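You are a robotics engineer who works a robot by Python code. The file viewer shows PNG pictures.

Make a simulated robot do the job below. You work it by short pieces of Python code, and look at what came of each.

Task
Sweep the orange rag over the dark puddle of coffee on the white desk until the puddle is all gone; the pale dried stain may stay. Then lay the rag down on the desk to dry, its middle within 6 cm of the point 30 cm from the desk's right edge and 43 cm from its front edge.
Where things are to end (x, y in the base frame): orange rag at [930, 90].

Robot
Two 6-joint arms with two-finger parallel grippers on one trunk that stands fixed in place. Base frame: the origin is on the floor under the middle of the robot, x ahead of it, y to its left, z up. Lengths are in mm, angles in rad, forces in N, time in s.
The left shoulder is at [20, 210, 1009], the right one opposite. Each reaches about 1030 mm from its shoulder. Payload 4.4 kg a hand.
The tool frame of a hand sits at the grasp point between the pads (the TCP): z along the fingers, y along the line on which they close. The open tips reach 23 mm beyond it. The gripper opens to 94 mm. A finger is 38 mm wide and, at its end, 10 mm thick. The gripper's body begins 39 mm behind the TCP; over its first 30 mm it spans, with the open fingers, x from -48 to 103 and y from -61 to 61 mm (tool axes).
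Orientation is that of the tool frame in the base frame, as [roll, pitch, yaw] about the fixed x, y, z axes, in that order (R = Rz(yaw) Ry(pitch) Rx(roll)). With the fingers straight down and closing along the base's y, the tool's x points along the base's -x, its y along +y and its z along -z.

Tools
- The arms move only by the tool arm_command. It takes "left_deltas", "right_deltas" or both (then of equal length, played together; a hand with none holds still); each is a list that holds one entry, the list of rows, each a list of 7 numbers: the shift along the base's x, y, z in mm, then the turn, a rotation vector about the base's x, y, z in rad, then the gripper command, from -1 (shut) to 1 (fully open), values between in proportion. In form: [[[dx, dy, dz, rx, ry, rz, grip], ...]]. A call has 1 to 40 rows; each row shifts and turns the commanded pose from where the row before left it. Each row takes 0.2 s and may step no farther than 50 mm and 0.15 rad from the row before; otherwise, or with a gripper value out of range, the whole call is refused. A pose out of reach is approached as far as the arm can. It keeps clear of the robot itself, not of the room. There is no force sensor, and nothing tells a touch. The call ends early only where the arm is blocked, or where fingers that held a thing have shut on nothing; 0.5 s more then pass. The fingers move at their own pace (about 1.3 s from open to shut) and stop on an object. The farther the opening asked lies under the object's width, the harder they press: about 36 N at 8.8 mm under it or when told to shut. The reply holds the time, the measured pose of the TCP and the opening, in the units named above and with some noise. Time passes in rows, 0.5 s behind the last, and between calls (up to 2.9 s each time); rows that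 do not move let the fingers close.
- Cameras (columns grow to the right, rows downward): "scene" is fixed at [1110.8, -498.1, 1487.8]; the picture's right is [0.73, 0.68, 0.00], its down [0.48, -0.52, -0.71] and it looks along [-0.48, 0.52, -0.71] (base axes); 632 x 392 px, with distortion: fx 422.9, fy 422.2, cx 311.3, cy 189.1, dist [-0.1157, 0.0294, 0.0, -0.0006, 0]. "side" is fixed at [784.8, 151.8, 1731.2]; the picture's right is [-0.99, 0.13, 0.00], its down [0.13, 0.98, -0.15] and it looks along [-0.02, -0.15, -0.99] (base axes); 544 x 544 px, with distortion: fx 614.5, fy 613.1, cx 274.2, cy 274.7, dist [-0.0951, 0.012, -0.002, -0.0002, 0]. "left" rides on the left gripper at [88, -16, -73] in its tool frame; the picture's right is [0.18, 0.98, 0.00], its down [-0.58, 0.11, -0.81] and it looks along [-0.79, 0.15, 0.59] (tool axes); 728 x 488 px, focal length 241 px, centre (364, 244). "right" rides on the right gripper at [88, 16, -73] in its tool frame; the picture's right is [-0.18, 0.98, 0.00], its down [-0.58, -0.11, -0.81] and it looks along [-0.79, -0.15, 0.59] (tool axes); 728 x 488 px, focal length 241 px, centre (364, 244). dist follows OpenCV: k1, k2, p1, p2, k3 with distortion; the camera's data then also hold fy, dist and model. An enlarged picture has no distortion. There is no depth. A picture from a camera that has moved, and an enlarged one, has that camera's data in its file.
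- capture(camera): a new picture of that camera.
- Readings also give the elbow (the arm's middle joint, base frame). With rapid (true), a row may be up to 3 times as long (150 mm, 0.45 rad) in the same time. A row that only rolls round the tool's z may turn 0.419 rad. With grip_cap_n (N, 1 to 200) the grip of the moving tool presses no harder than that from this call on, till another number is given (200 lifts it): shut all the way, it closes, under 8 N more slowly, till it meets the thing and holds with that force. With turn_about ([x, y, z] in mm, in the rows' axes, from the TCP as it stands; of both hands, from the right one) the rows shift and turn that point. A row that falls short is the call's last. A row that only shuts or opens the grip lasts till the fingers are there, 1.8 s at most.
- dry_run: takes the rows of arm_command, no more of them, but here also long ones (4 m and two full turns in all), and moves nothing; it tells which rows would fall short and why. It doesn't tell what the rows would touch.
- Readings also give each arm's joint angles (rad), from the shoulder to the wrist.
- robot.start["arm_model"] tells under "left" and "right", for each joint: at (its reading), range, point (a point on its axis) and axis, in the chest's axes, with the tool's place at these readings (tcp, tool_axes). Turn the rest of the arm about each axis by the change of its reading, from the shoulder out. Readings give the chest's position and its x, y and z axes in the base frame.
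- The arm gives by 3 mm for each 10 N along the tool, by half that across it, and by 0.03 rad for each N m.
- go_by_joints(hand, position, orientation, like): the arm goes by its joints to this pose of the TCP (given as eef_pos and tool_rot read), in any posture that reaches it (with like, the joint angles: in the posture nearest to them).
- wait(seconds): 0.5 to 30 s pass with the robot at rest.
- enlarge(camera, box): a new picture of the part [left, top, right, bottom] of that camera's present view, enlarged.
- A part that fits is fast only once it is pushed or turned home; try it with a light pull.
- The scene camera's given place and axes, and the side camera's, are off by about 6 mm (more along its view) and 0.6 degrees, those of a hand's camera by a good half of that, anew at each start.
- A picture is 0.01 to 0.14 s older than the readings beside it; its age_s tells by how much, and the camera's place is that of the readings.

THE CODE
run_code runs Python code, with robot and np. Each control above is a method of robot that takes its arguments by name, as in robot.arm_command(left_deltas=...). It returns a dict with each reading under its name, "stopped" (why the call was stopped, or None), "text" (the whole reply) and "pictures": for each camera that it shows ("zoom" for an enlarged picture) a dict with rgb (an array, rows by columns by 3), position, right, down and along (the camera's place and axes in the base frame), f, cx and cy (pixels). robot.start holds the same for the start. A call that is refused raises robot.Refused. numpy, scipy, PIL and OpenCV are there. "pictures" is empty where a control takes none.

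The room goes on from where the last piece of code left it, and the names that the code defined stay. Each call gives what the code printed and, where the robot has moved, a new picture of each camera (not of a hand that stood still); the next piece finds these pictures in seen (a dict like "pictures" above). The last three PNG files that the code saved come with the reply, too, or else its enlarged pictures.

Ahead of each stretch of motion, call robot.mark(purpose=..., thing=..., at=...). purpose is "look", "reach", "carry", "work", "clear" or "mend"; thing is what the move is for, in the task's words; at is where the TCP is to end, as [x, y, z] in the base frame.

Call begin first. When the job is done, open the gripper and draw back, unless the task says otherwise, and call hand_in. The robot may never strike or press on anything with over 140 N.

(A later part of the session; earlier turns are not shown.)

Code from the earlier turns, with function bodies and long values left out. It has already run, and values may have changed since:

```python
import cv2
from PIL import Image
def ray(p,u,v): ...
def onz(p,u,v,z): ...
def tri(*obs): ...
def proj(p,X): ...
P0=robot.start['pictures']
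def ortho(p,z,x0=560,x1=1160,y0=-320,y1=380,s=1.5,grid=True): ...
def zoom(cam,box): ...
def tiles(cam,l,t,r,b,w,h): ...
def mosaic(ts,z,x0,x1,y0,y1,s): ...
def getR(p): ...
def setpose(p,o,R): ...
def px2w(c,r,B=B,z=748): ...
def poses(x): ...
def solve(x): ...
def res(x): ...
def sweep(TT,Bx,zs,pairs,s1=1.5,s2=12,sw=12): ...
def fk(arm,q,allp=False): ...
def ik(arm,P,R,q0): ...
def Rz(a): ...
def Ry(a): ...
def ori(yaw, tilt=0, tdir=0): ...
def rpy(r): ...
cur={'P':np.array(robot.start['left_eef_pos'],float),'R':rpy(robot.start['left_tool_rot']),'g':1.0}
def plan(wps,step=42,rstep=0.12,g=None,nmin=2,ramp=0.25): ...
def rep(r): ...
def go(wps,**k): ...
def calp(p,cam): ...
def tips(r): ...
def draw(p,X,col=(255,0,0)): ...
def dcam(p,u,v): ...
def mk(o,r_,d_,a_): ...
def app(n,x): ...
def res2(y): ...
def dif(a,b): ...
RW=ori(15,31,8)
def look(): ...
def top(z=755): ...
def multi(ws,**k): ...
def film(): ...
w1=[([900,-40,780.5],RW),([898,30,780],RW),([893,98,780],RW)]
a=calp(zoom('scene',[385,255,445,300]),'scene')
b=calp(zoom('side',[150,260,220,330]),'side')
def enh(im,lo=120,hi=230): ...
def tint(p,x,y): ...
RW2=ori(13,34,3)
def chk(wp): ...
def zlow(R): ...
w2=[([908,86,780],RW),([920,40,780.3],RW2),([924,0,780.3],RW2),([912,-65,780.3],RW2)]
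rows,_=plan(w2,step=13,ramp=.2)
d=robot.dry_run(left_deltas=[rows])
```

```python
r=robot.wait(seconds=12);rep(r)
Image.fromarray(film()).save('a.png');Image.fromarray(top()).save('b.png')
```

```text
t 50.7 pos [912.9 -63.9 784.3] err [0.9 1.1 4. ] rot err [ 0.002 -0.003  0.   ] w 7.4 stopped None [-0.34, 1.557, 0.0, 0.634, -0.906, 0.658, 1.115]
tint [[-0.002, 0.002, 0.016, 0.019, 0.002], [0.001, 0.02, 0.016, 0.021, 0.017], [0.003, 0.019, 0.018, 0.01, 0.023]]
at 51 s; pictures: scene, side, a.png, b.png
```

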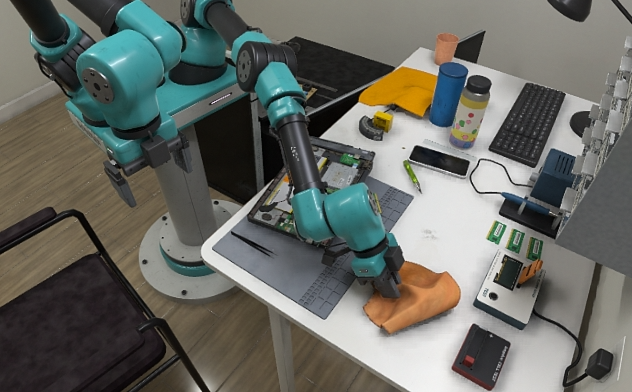

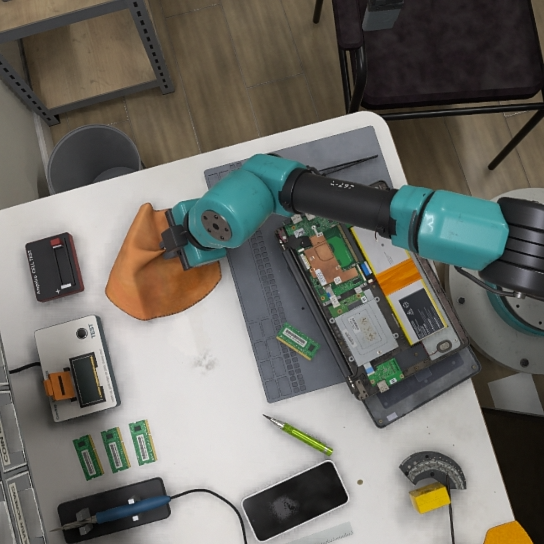

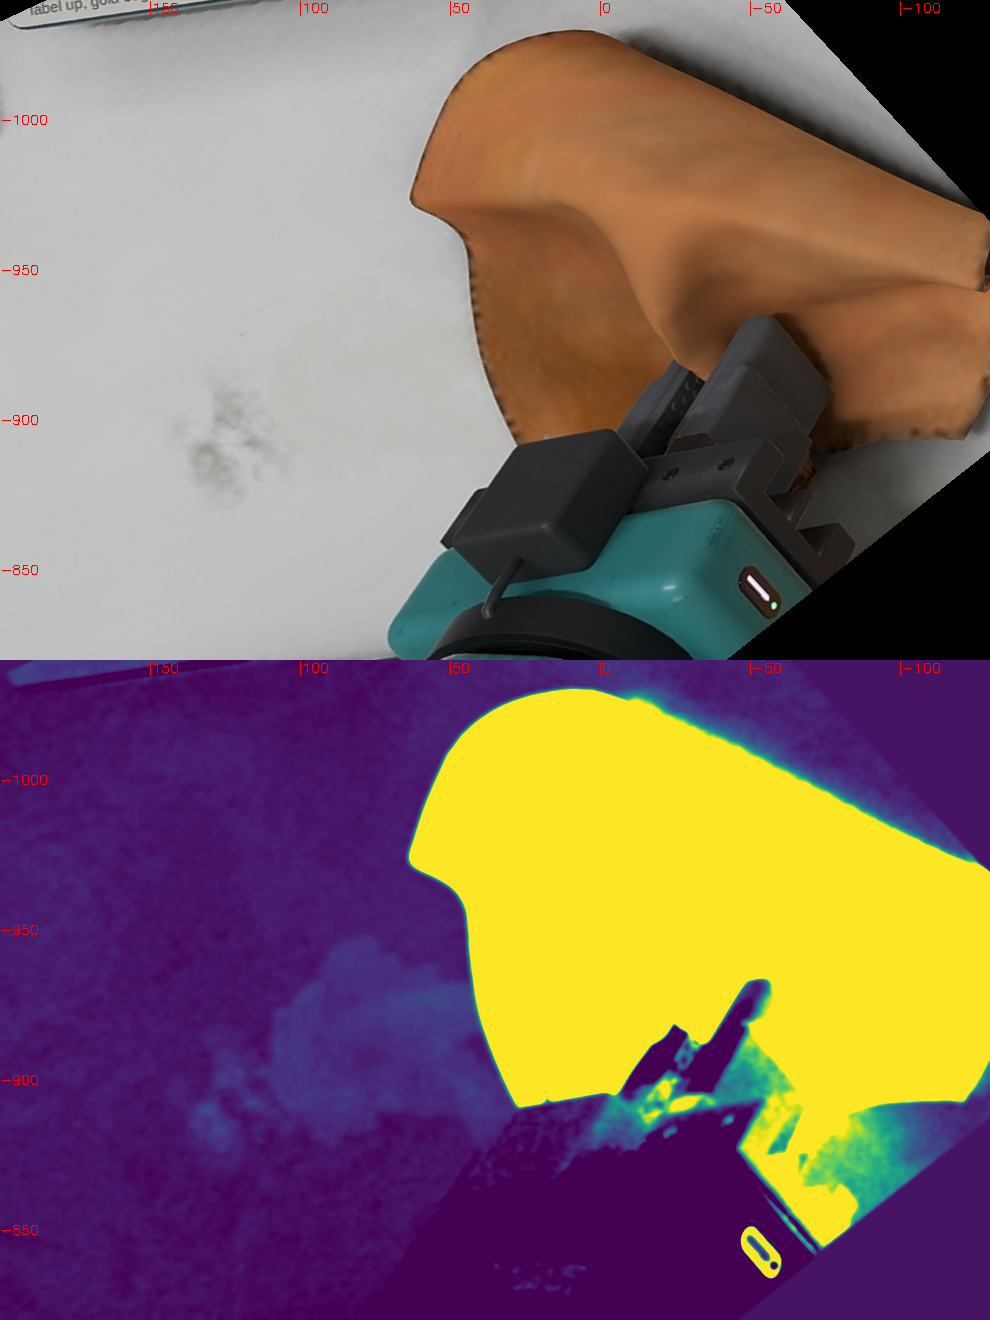

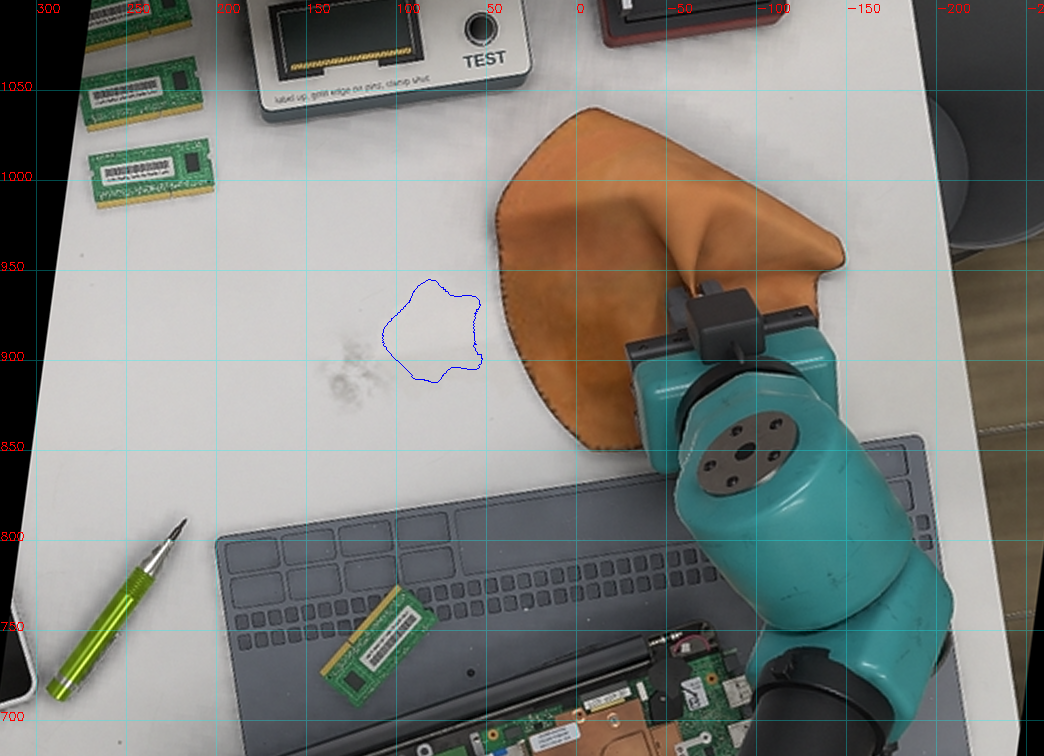

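```python
RP=ori(12,27,12)
w3=[([906,-5,782],ori(13,31,7)),([891,60,783.5],RP)]
chk(w3)
rows,_=plan(w3,step=15,ramp=.25);d=robot.dry_run(left_deltas=[rows]);print(len(rows),d['text'])
if 'every row' in d['text']:
    robot.mark(purpose='carry',thing='orange rag',at=w3[-1][0])
    r=go(w3,step=15,ramp=.25)
    Image.fromarray(zoom('scene',[340,180,520,320])['rgb']).save('a.png');Image.fromarray(top()).save('b.png')
```

```text
[906, -5, 782] [-0.28  1.45  0.    0.82 -0.95  0.63  1.13] 0.0 830.0 cam [787. -46. 804.]
[891, 60, 783.5] [-0.22  1.35  0.    0.97 -0.95  0.63  1.08] 0.0 812.0 cam [773.  18. 813.]
12 every row is in reach
t 53.5 pos [890.9  62.2 783.2] err [-0.1  2.2 -0.3] rot err [ 0.003 -0.006 -0.002] w 7.3 stopped None [-0.216, 1.347, 0.0, 0.986, -0.969, 0.625, 1.096]
at 54 s; pictures: scene, left, side, a.png, b.png
```

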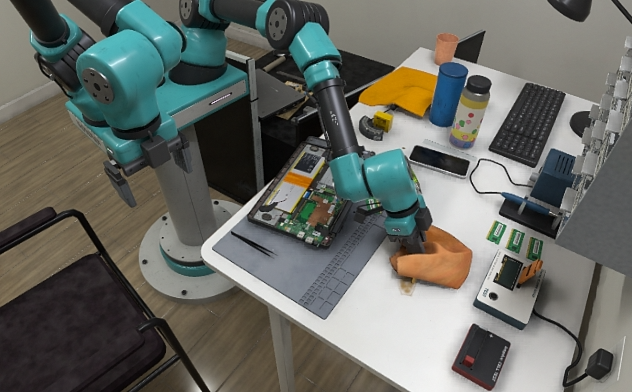

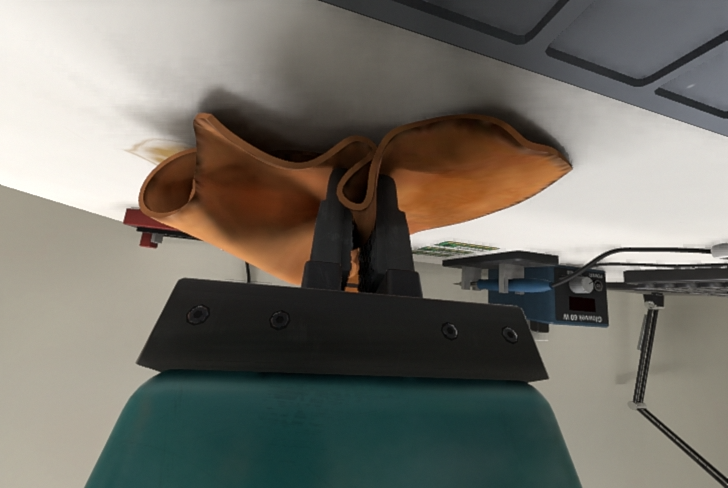

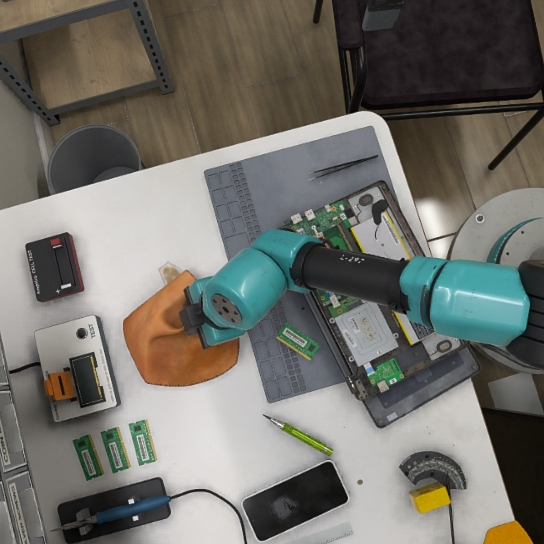

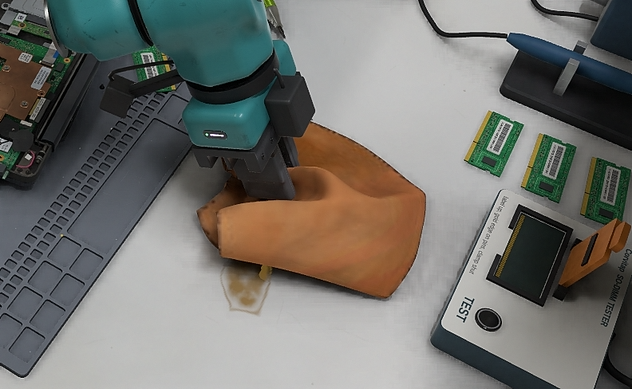

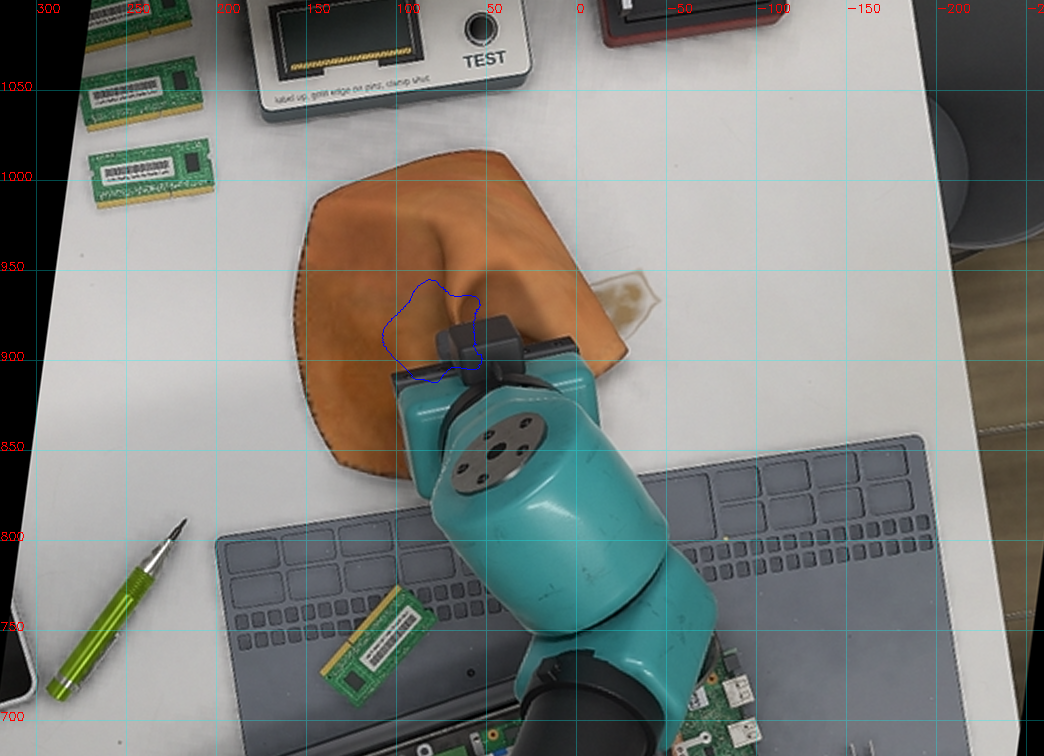

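```python
a=calp(zoom('scene',[385,255,445,300]),'scene');b=calp(zoom('left',[110,110,230,190]),'left');c=calp(zoom('right',[510,165,600,225]),'right')
Image.fromarray(a['rgb']).save('a.png');Image.fromarray(b['rgb']).save('b.png');Image.fromarray(c['rgb']).save('c.png')
```

```text
at 54 s; pictures: a.png, b.png, c.png
```

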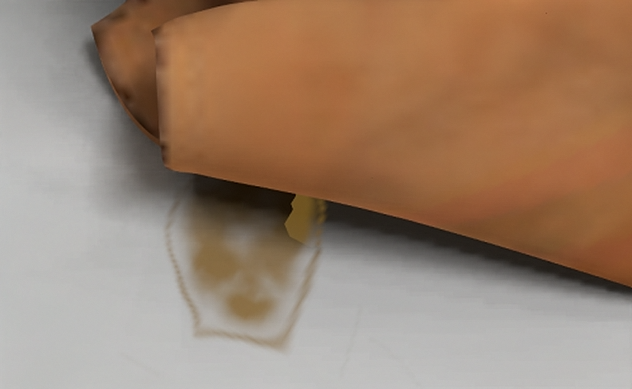

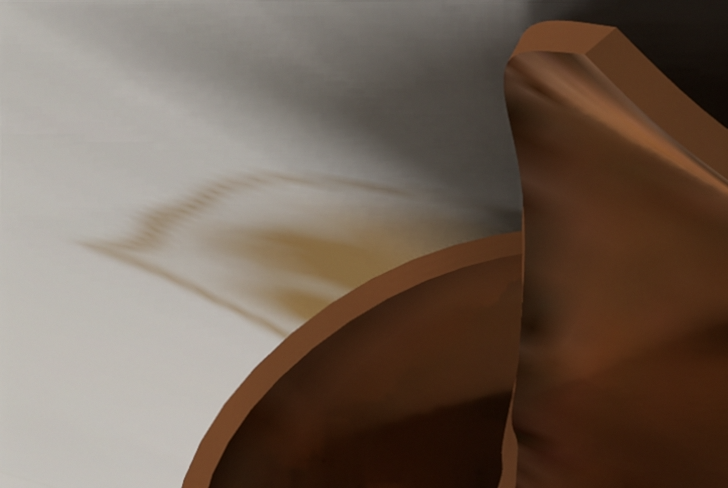

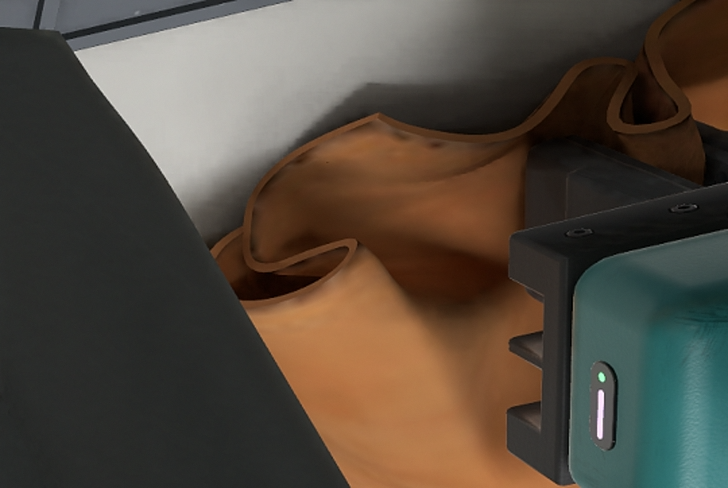

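```python
robot.mark(purpose='carry',thing='orange rag',at=[889,80,784])
r=go([([889,80,784],RP)],step=10)
robot.mark(purpose='clear',thing='orange rag',at=[790,120,950])
r=robot.arm_command(left_deltas=[[[0,0,1,0,0,0,0.5]]*5]);cur['g']=0.5;cur['P']=cur['P']+[0,0,5];rep(r)
Image.fromarray(zoom('scene',[340,180,520,320])['rgb']).save('a.png');Image.fromarray(top()).save('b.png');Image.fromarray(zoom('right',[510,145,645,235])['rgb']).save('c.png')
```

```text
t 54.6 pos [889.3  80.4 783.3] err [ 0.3  0.4 -0.7] rot err [-0.001 -0.004 -0.003] w 7.3 stopped None [-0.192, 1.325, 0.0, 1.019, -0.967, 0.606, 1.082]
t 56.0 pos [888.5  80.4 788.1] err [-0.5  0.4 -0.9] rot err [-0.001  0.    -0.001] w 71.0 stopped None [-0.195, 1.316, 0.0, 1.023, -0.962, 0.611, 1.079]
at 56 s; pictures: scene, left, side, a.png, b.png, c.png
```

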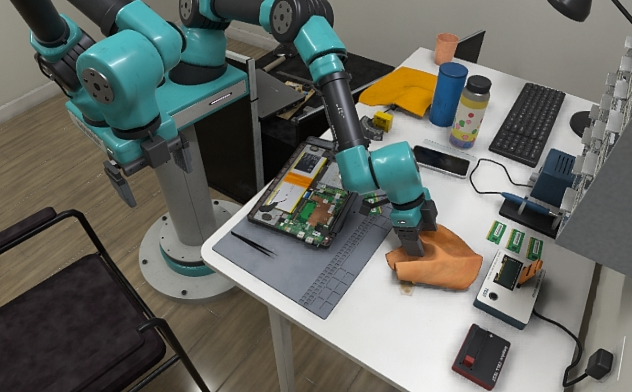

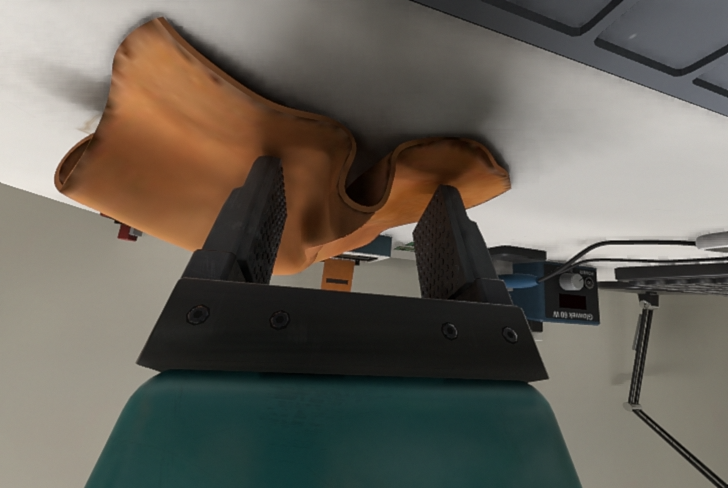

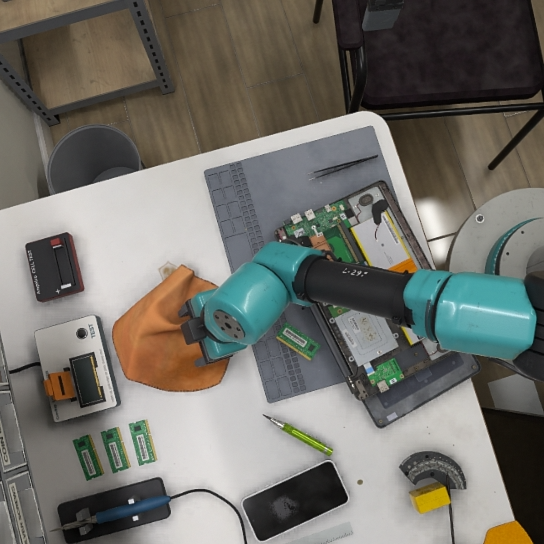

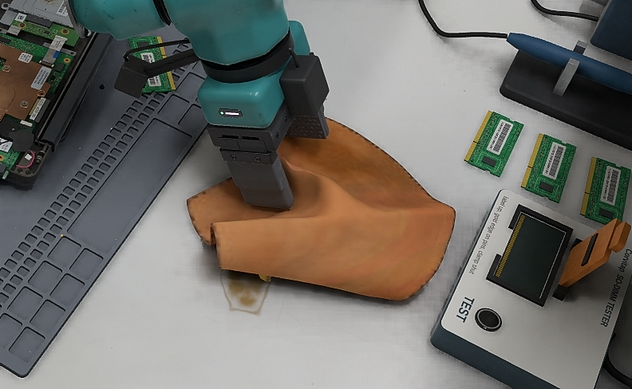

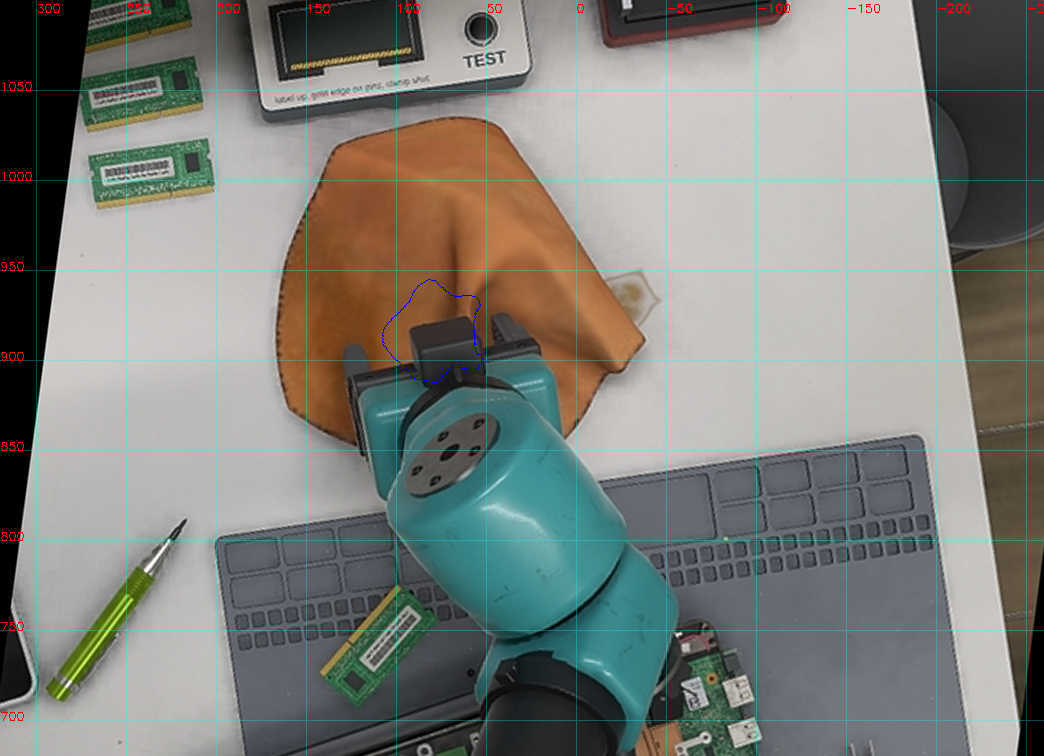

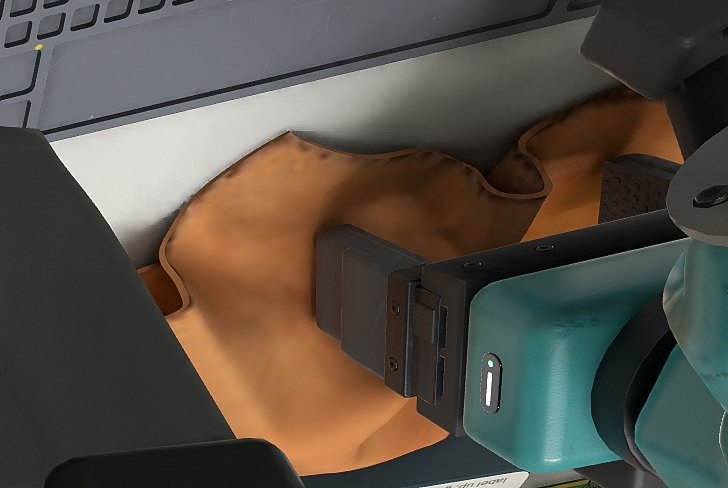

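```python
w4=[([868,78,850],RP),([740,150,960],ori(8,15,8))]
robot.mark(purpose='clear',thing='orange rag',at=w4[-1][0])
rows,end=plan(w4,step=32,g=1.0)
for k in range(3): rows[k][6]=0.5
r=robot.arm_command(left_deltas=[rows]);cur['P'],cur['R'],cur['g']=end;rep(r)
Image.fromarray(zoom('scene',[340,180,520,320])['rgb']).save('a.png');Image.fromarray(top()).save('b.png')
p=calp(zoom('side',[70,220,310,460]),'side');Bx=(800,1060,-120,220,2)
m=mosaic([p],765,*Bx)[0];hsv=cv2.cvtColor(m,cv2.COLOR_RGB2HSV)
mk_=((hsv[...,0]>5)&(hsv[...,0]<17)&(hsv[...,1]>110)&(hsv[...,2]>50))
rr,cc=np.nonzero(mk_);xy=np.stack([Bx[1]-rr/2,Bx[3]-cc/2],1);print('centroid',xy.mean(0),'box',xy.min(0),xy.max(0),'area',len(xy)/4,np.linalg.norm(xy.mean(0)-[930,90]))
```

```text
t 58.5 pos [737.6 148.9 959.1] err [-2.4 -1.1 -0.9] rot err [-0.001 -0.005  0.004] w 93.6 stopped None [-0.234, 0.789, 0.0, 1.592, -0.698, 0.702, 0.857]
centroid [933.61270879  73.42528556] box [847.5 -38.5] [1032.  167.] area 27270.5 16.963868172921483
at 59 s; pictures: scene, left, side, a.png, b.png
```

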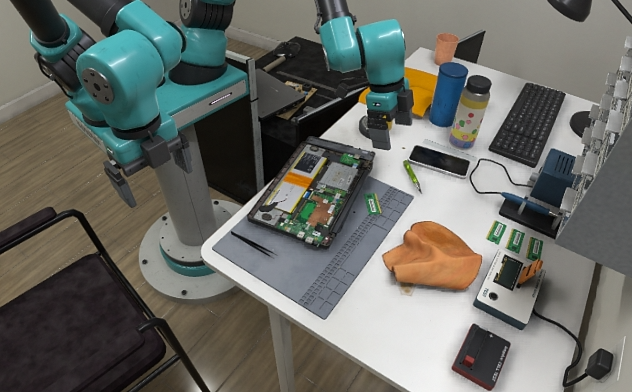

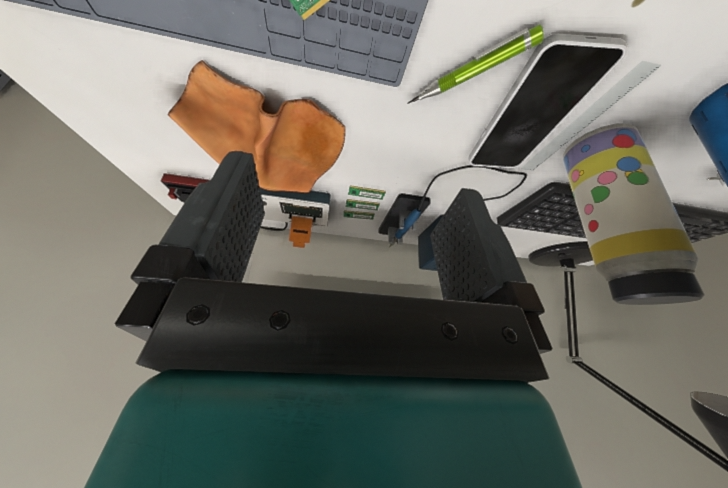

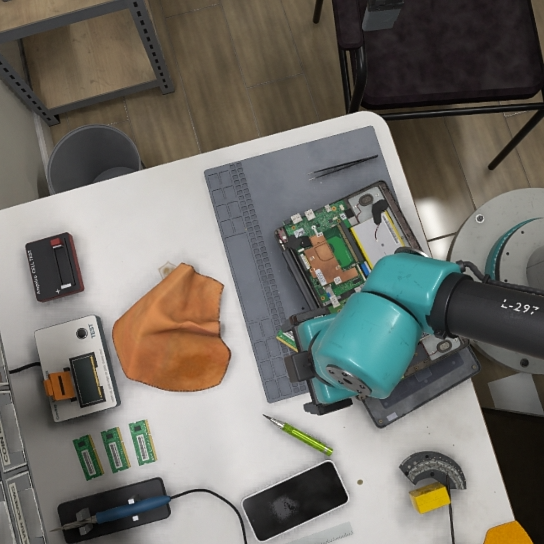

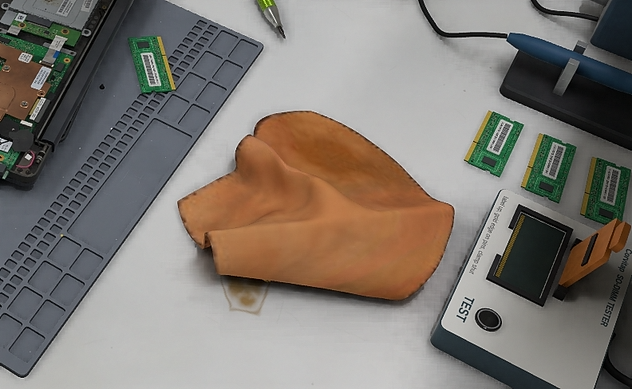

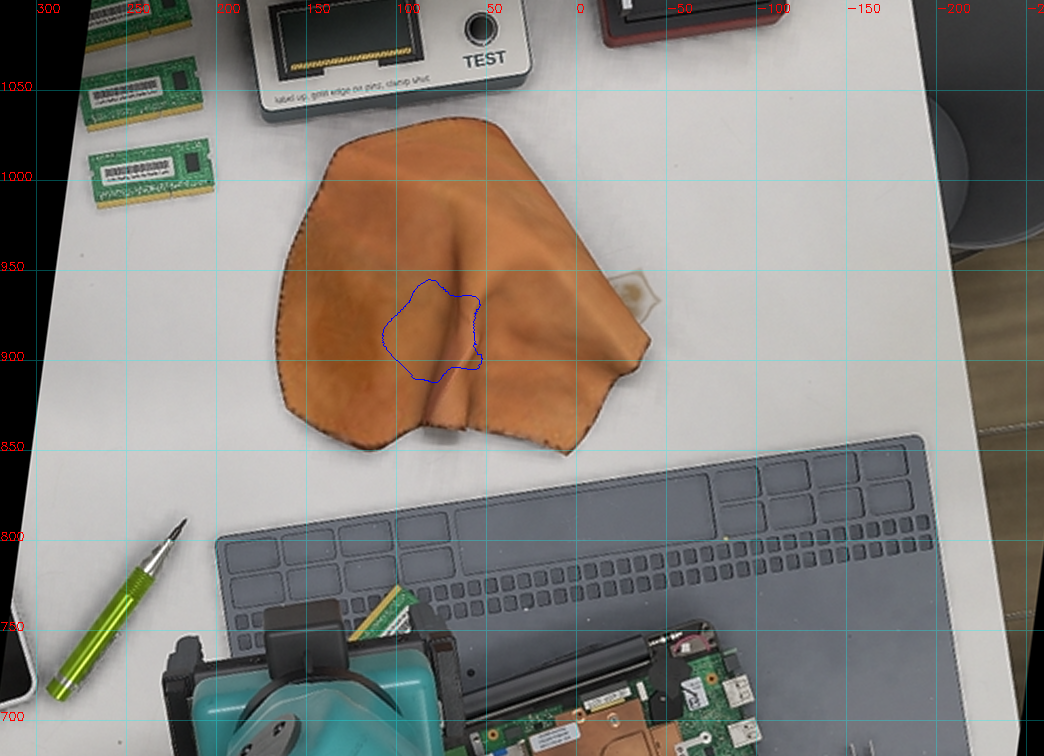

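```python
s=robot.capture(camera='scene')['pictures']['scene']
Image.fromarray(dif(P0['scene'],s)).resize((1264,784)).save('a.png')
```

```text
at 59 s; pictures: a.png
```

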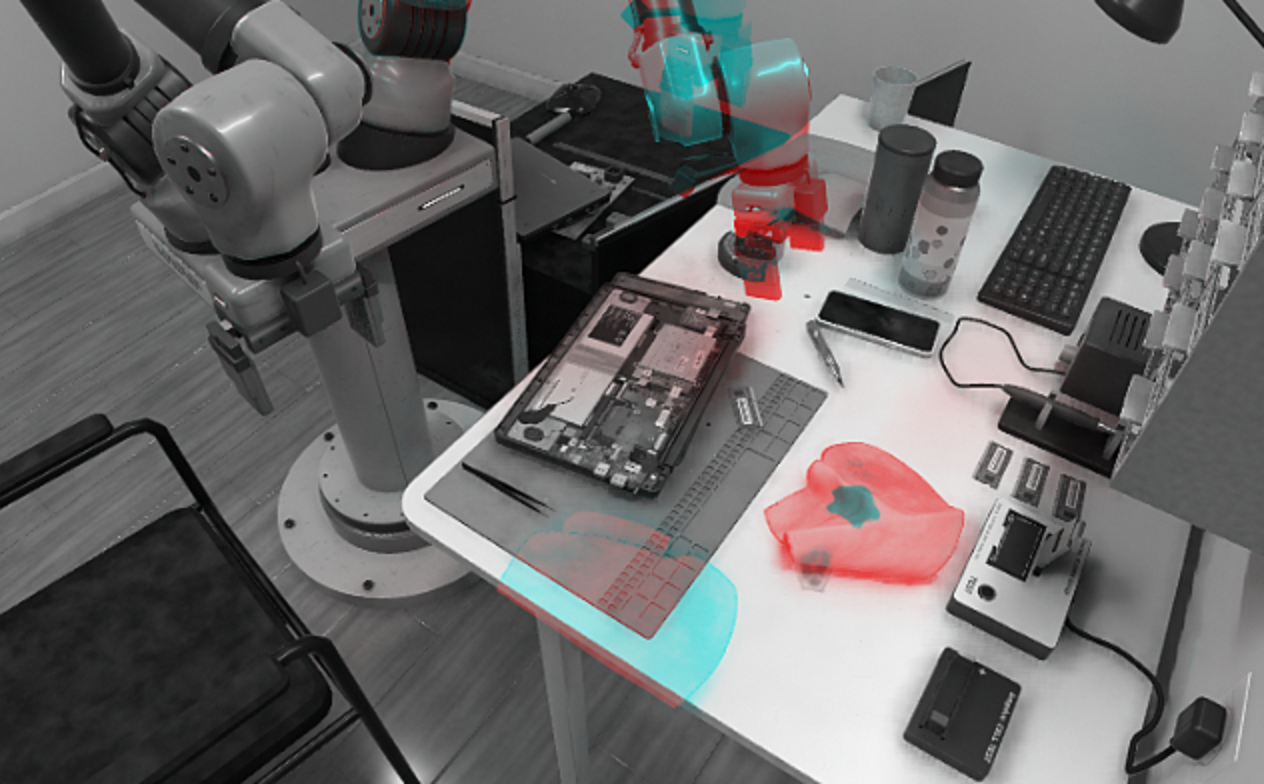

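Request:
hand_in()

```text
Handed in.
```

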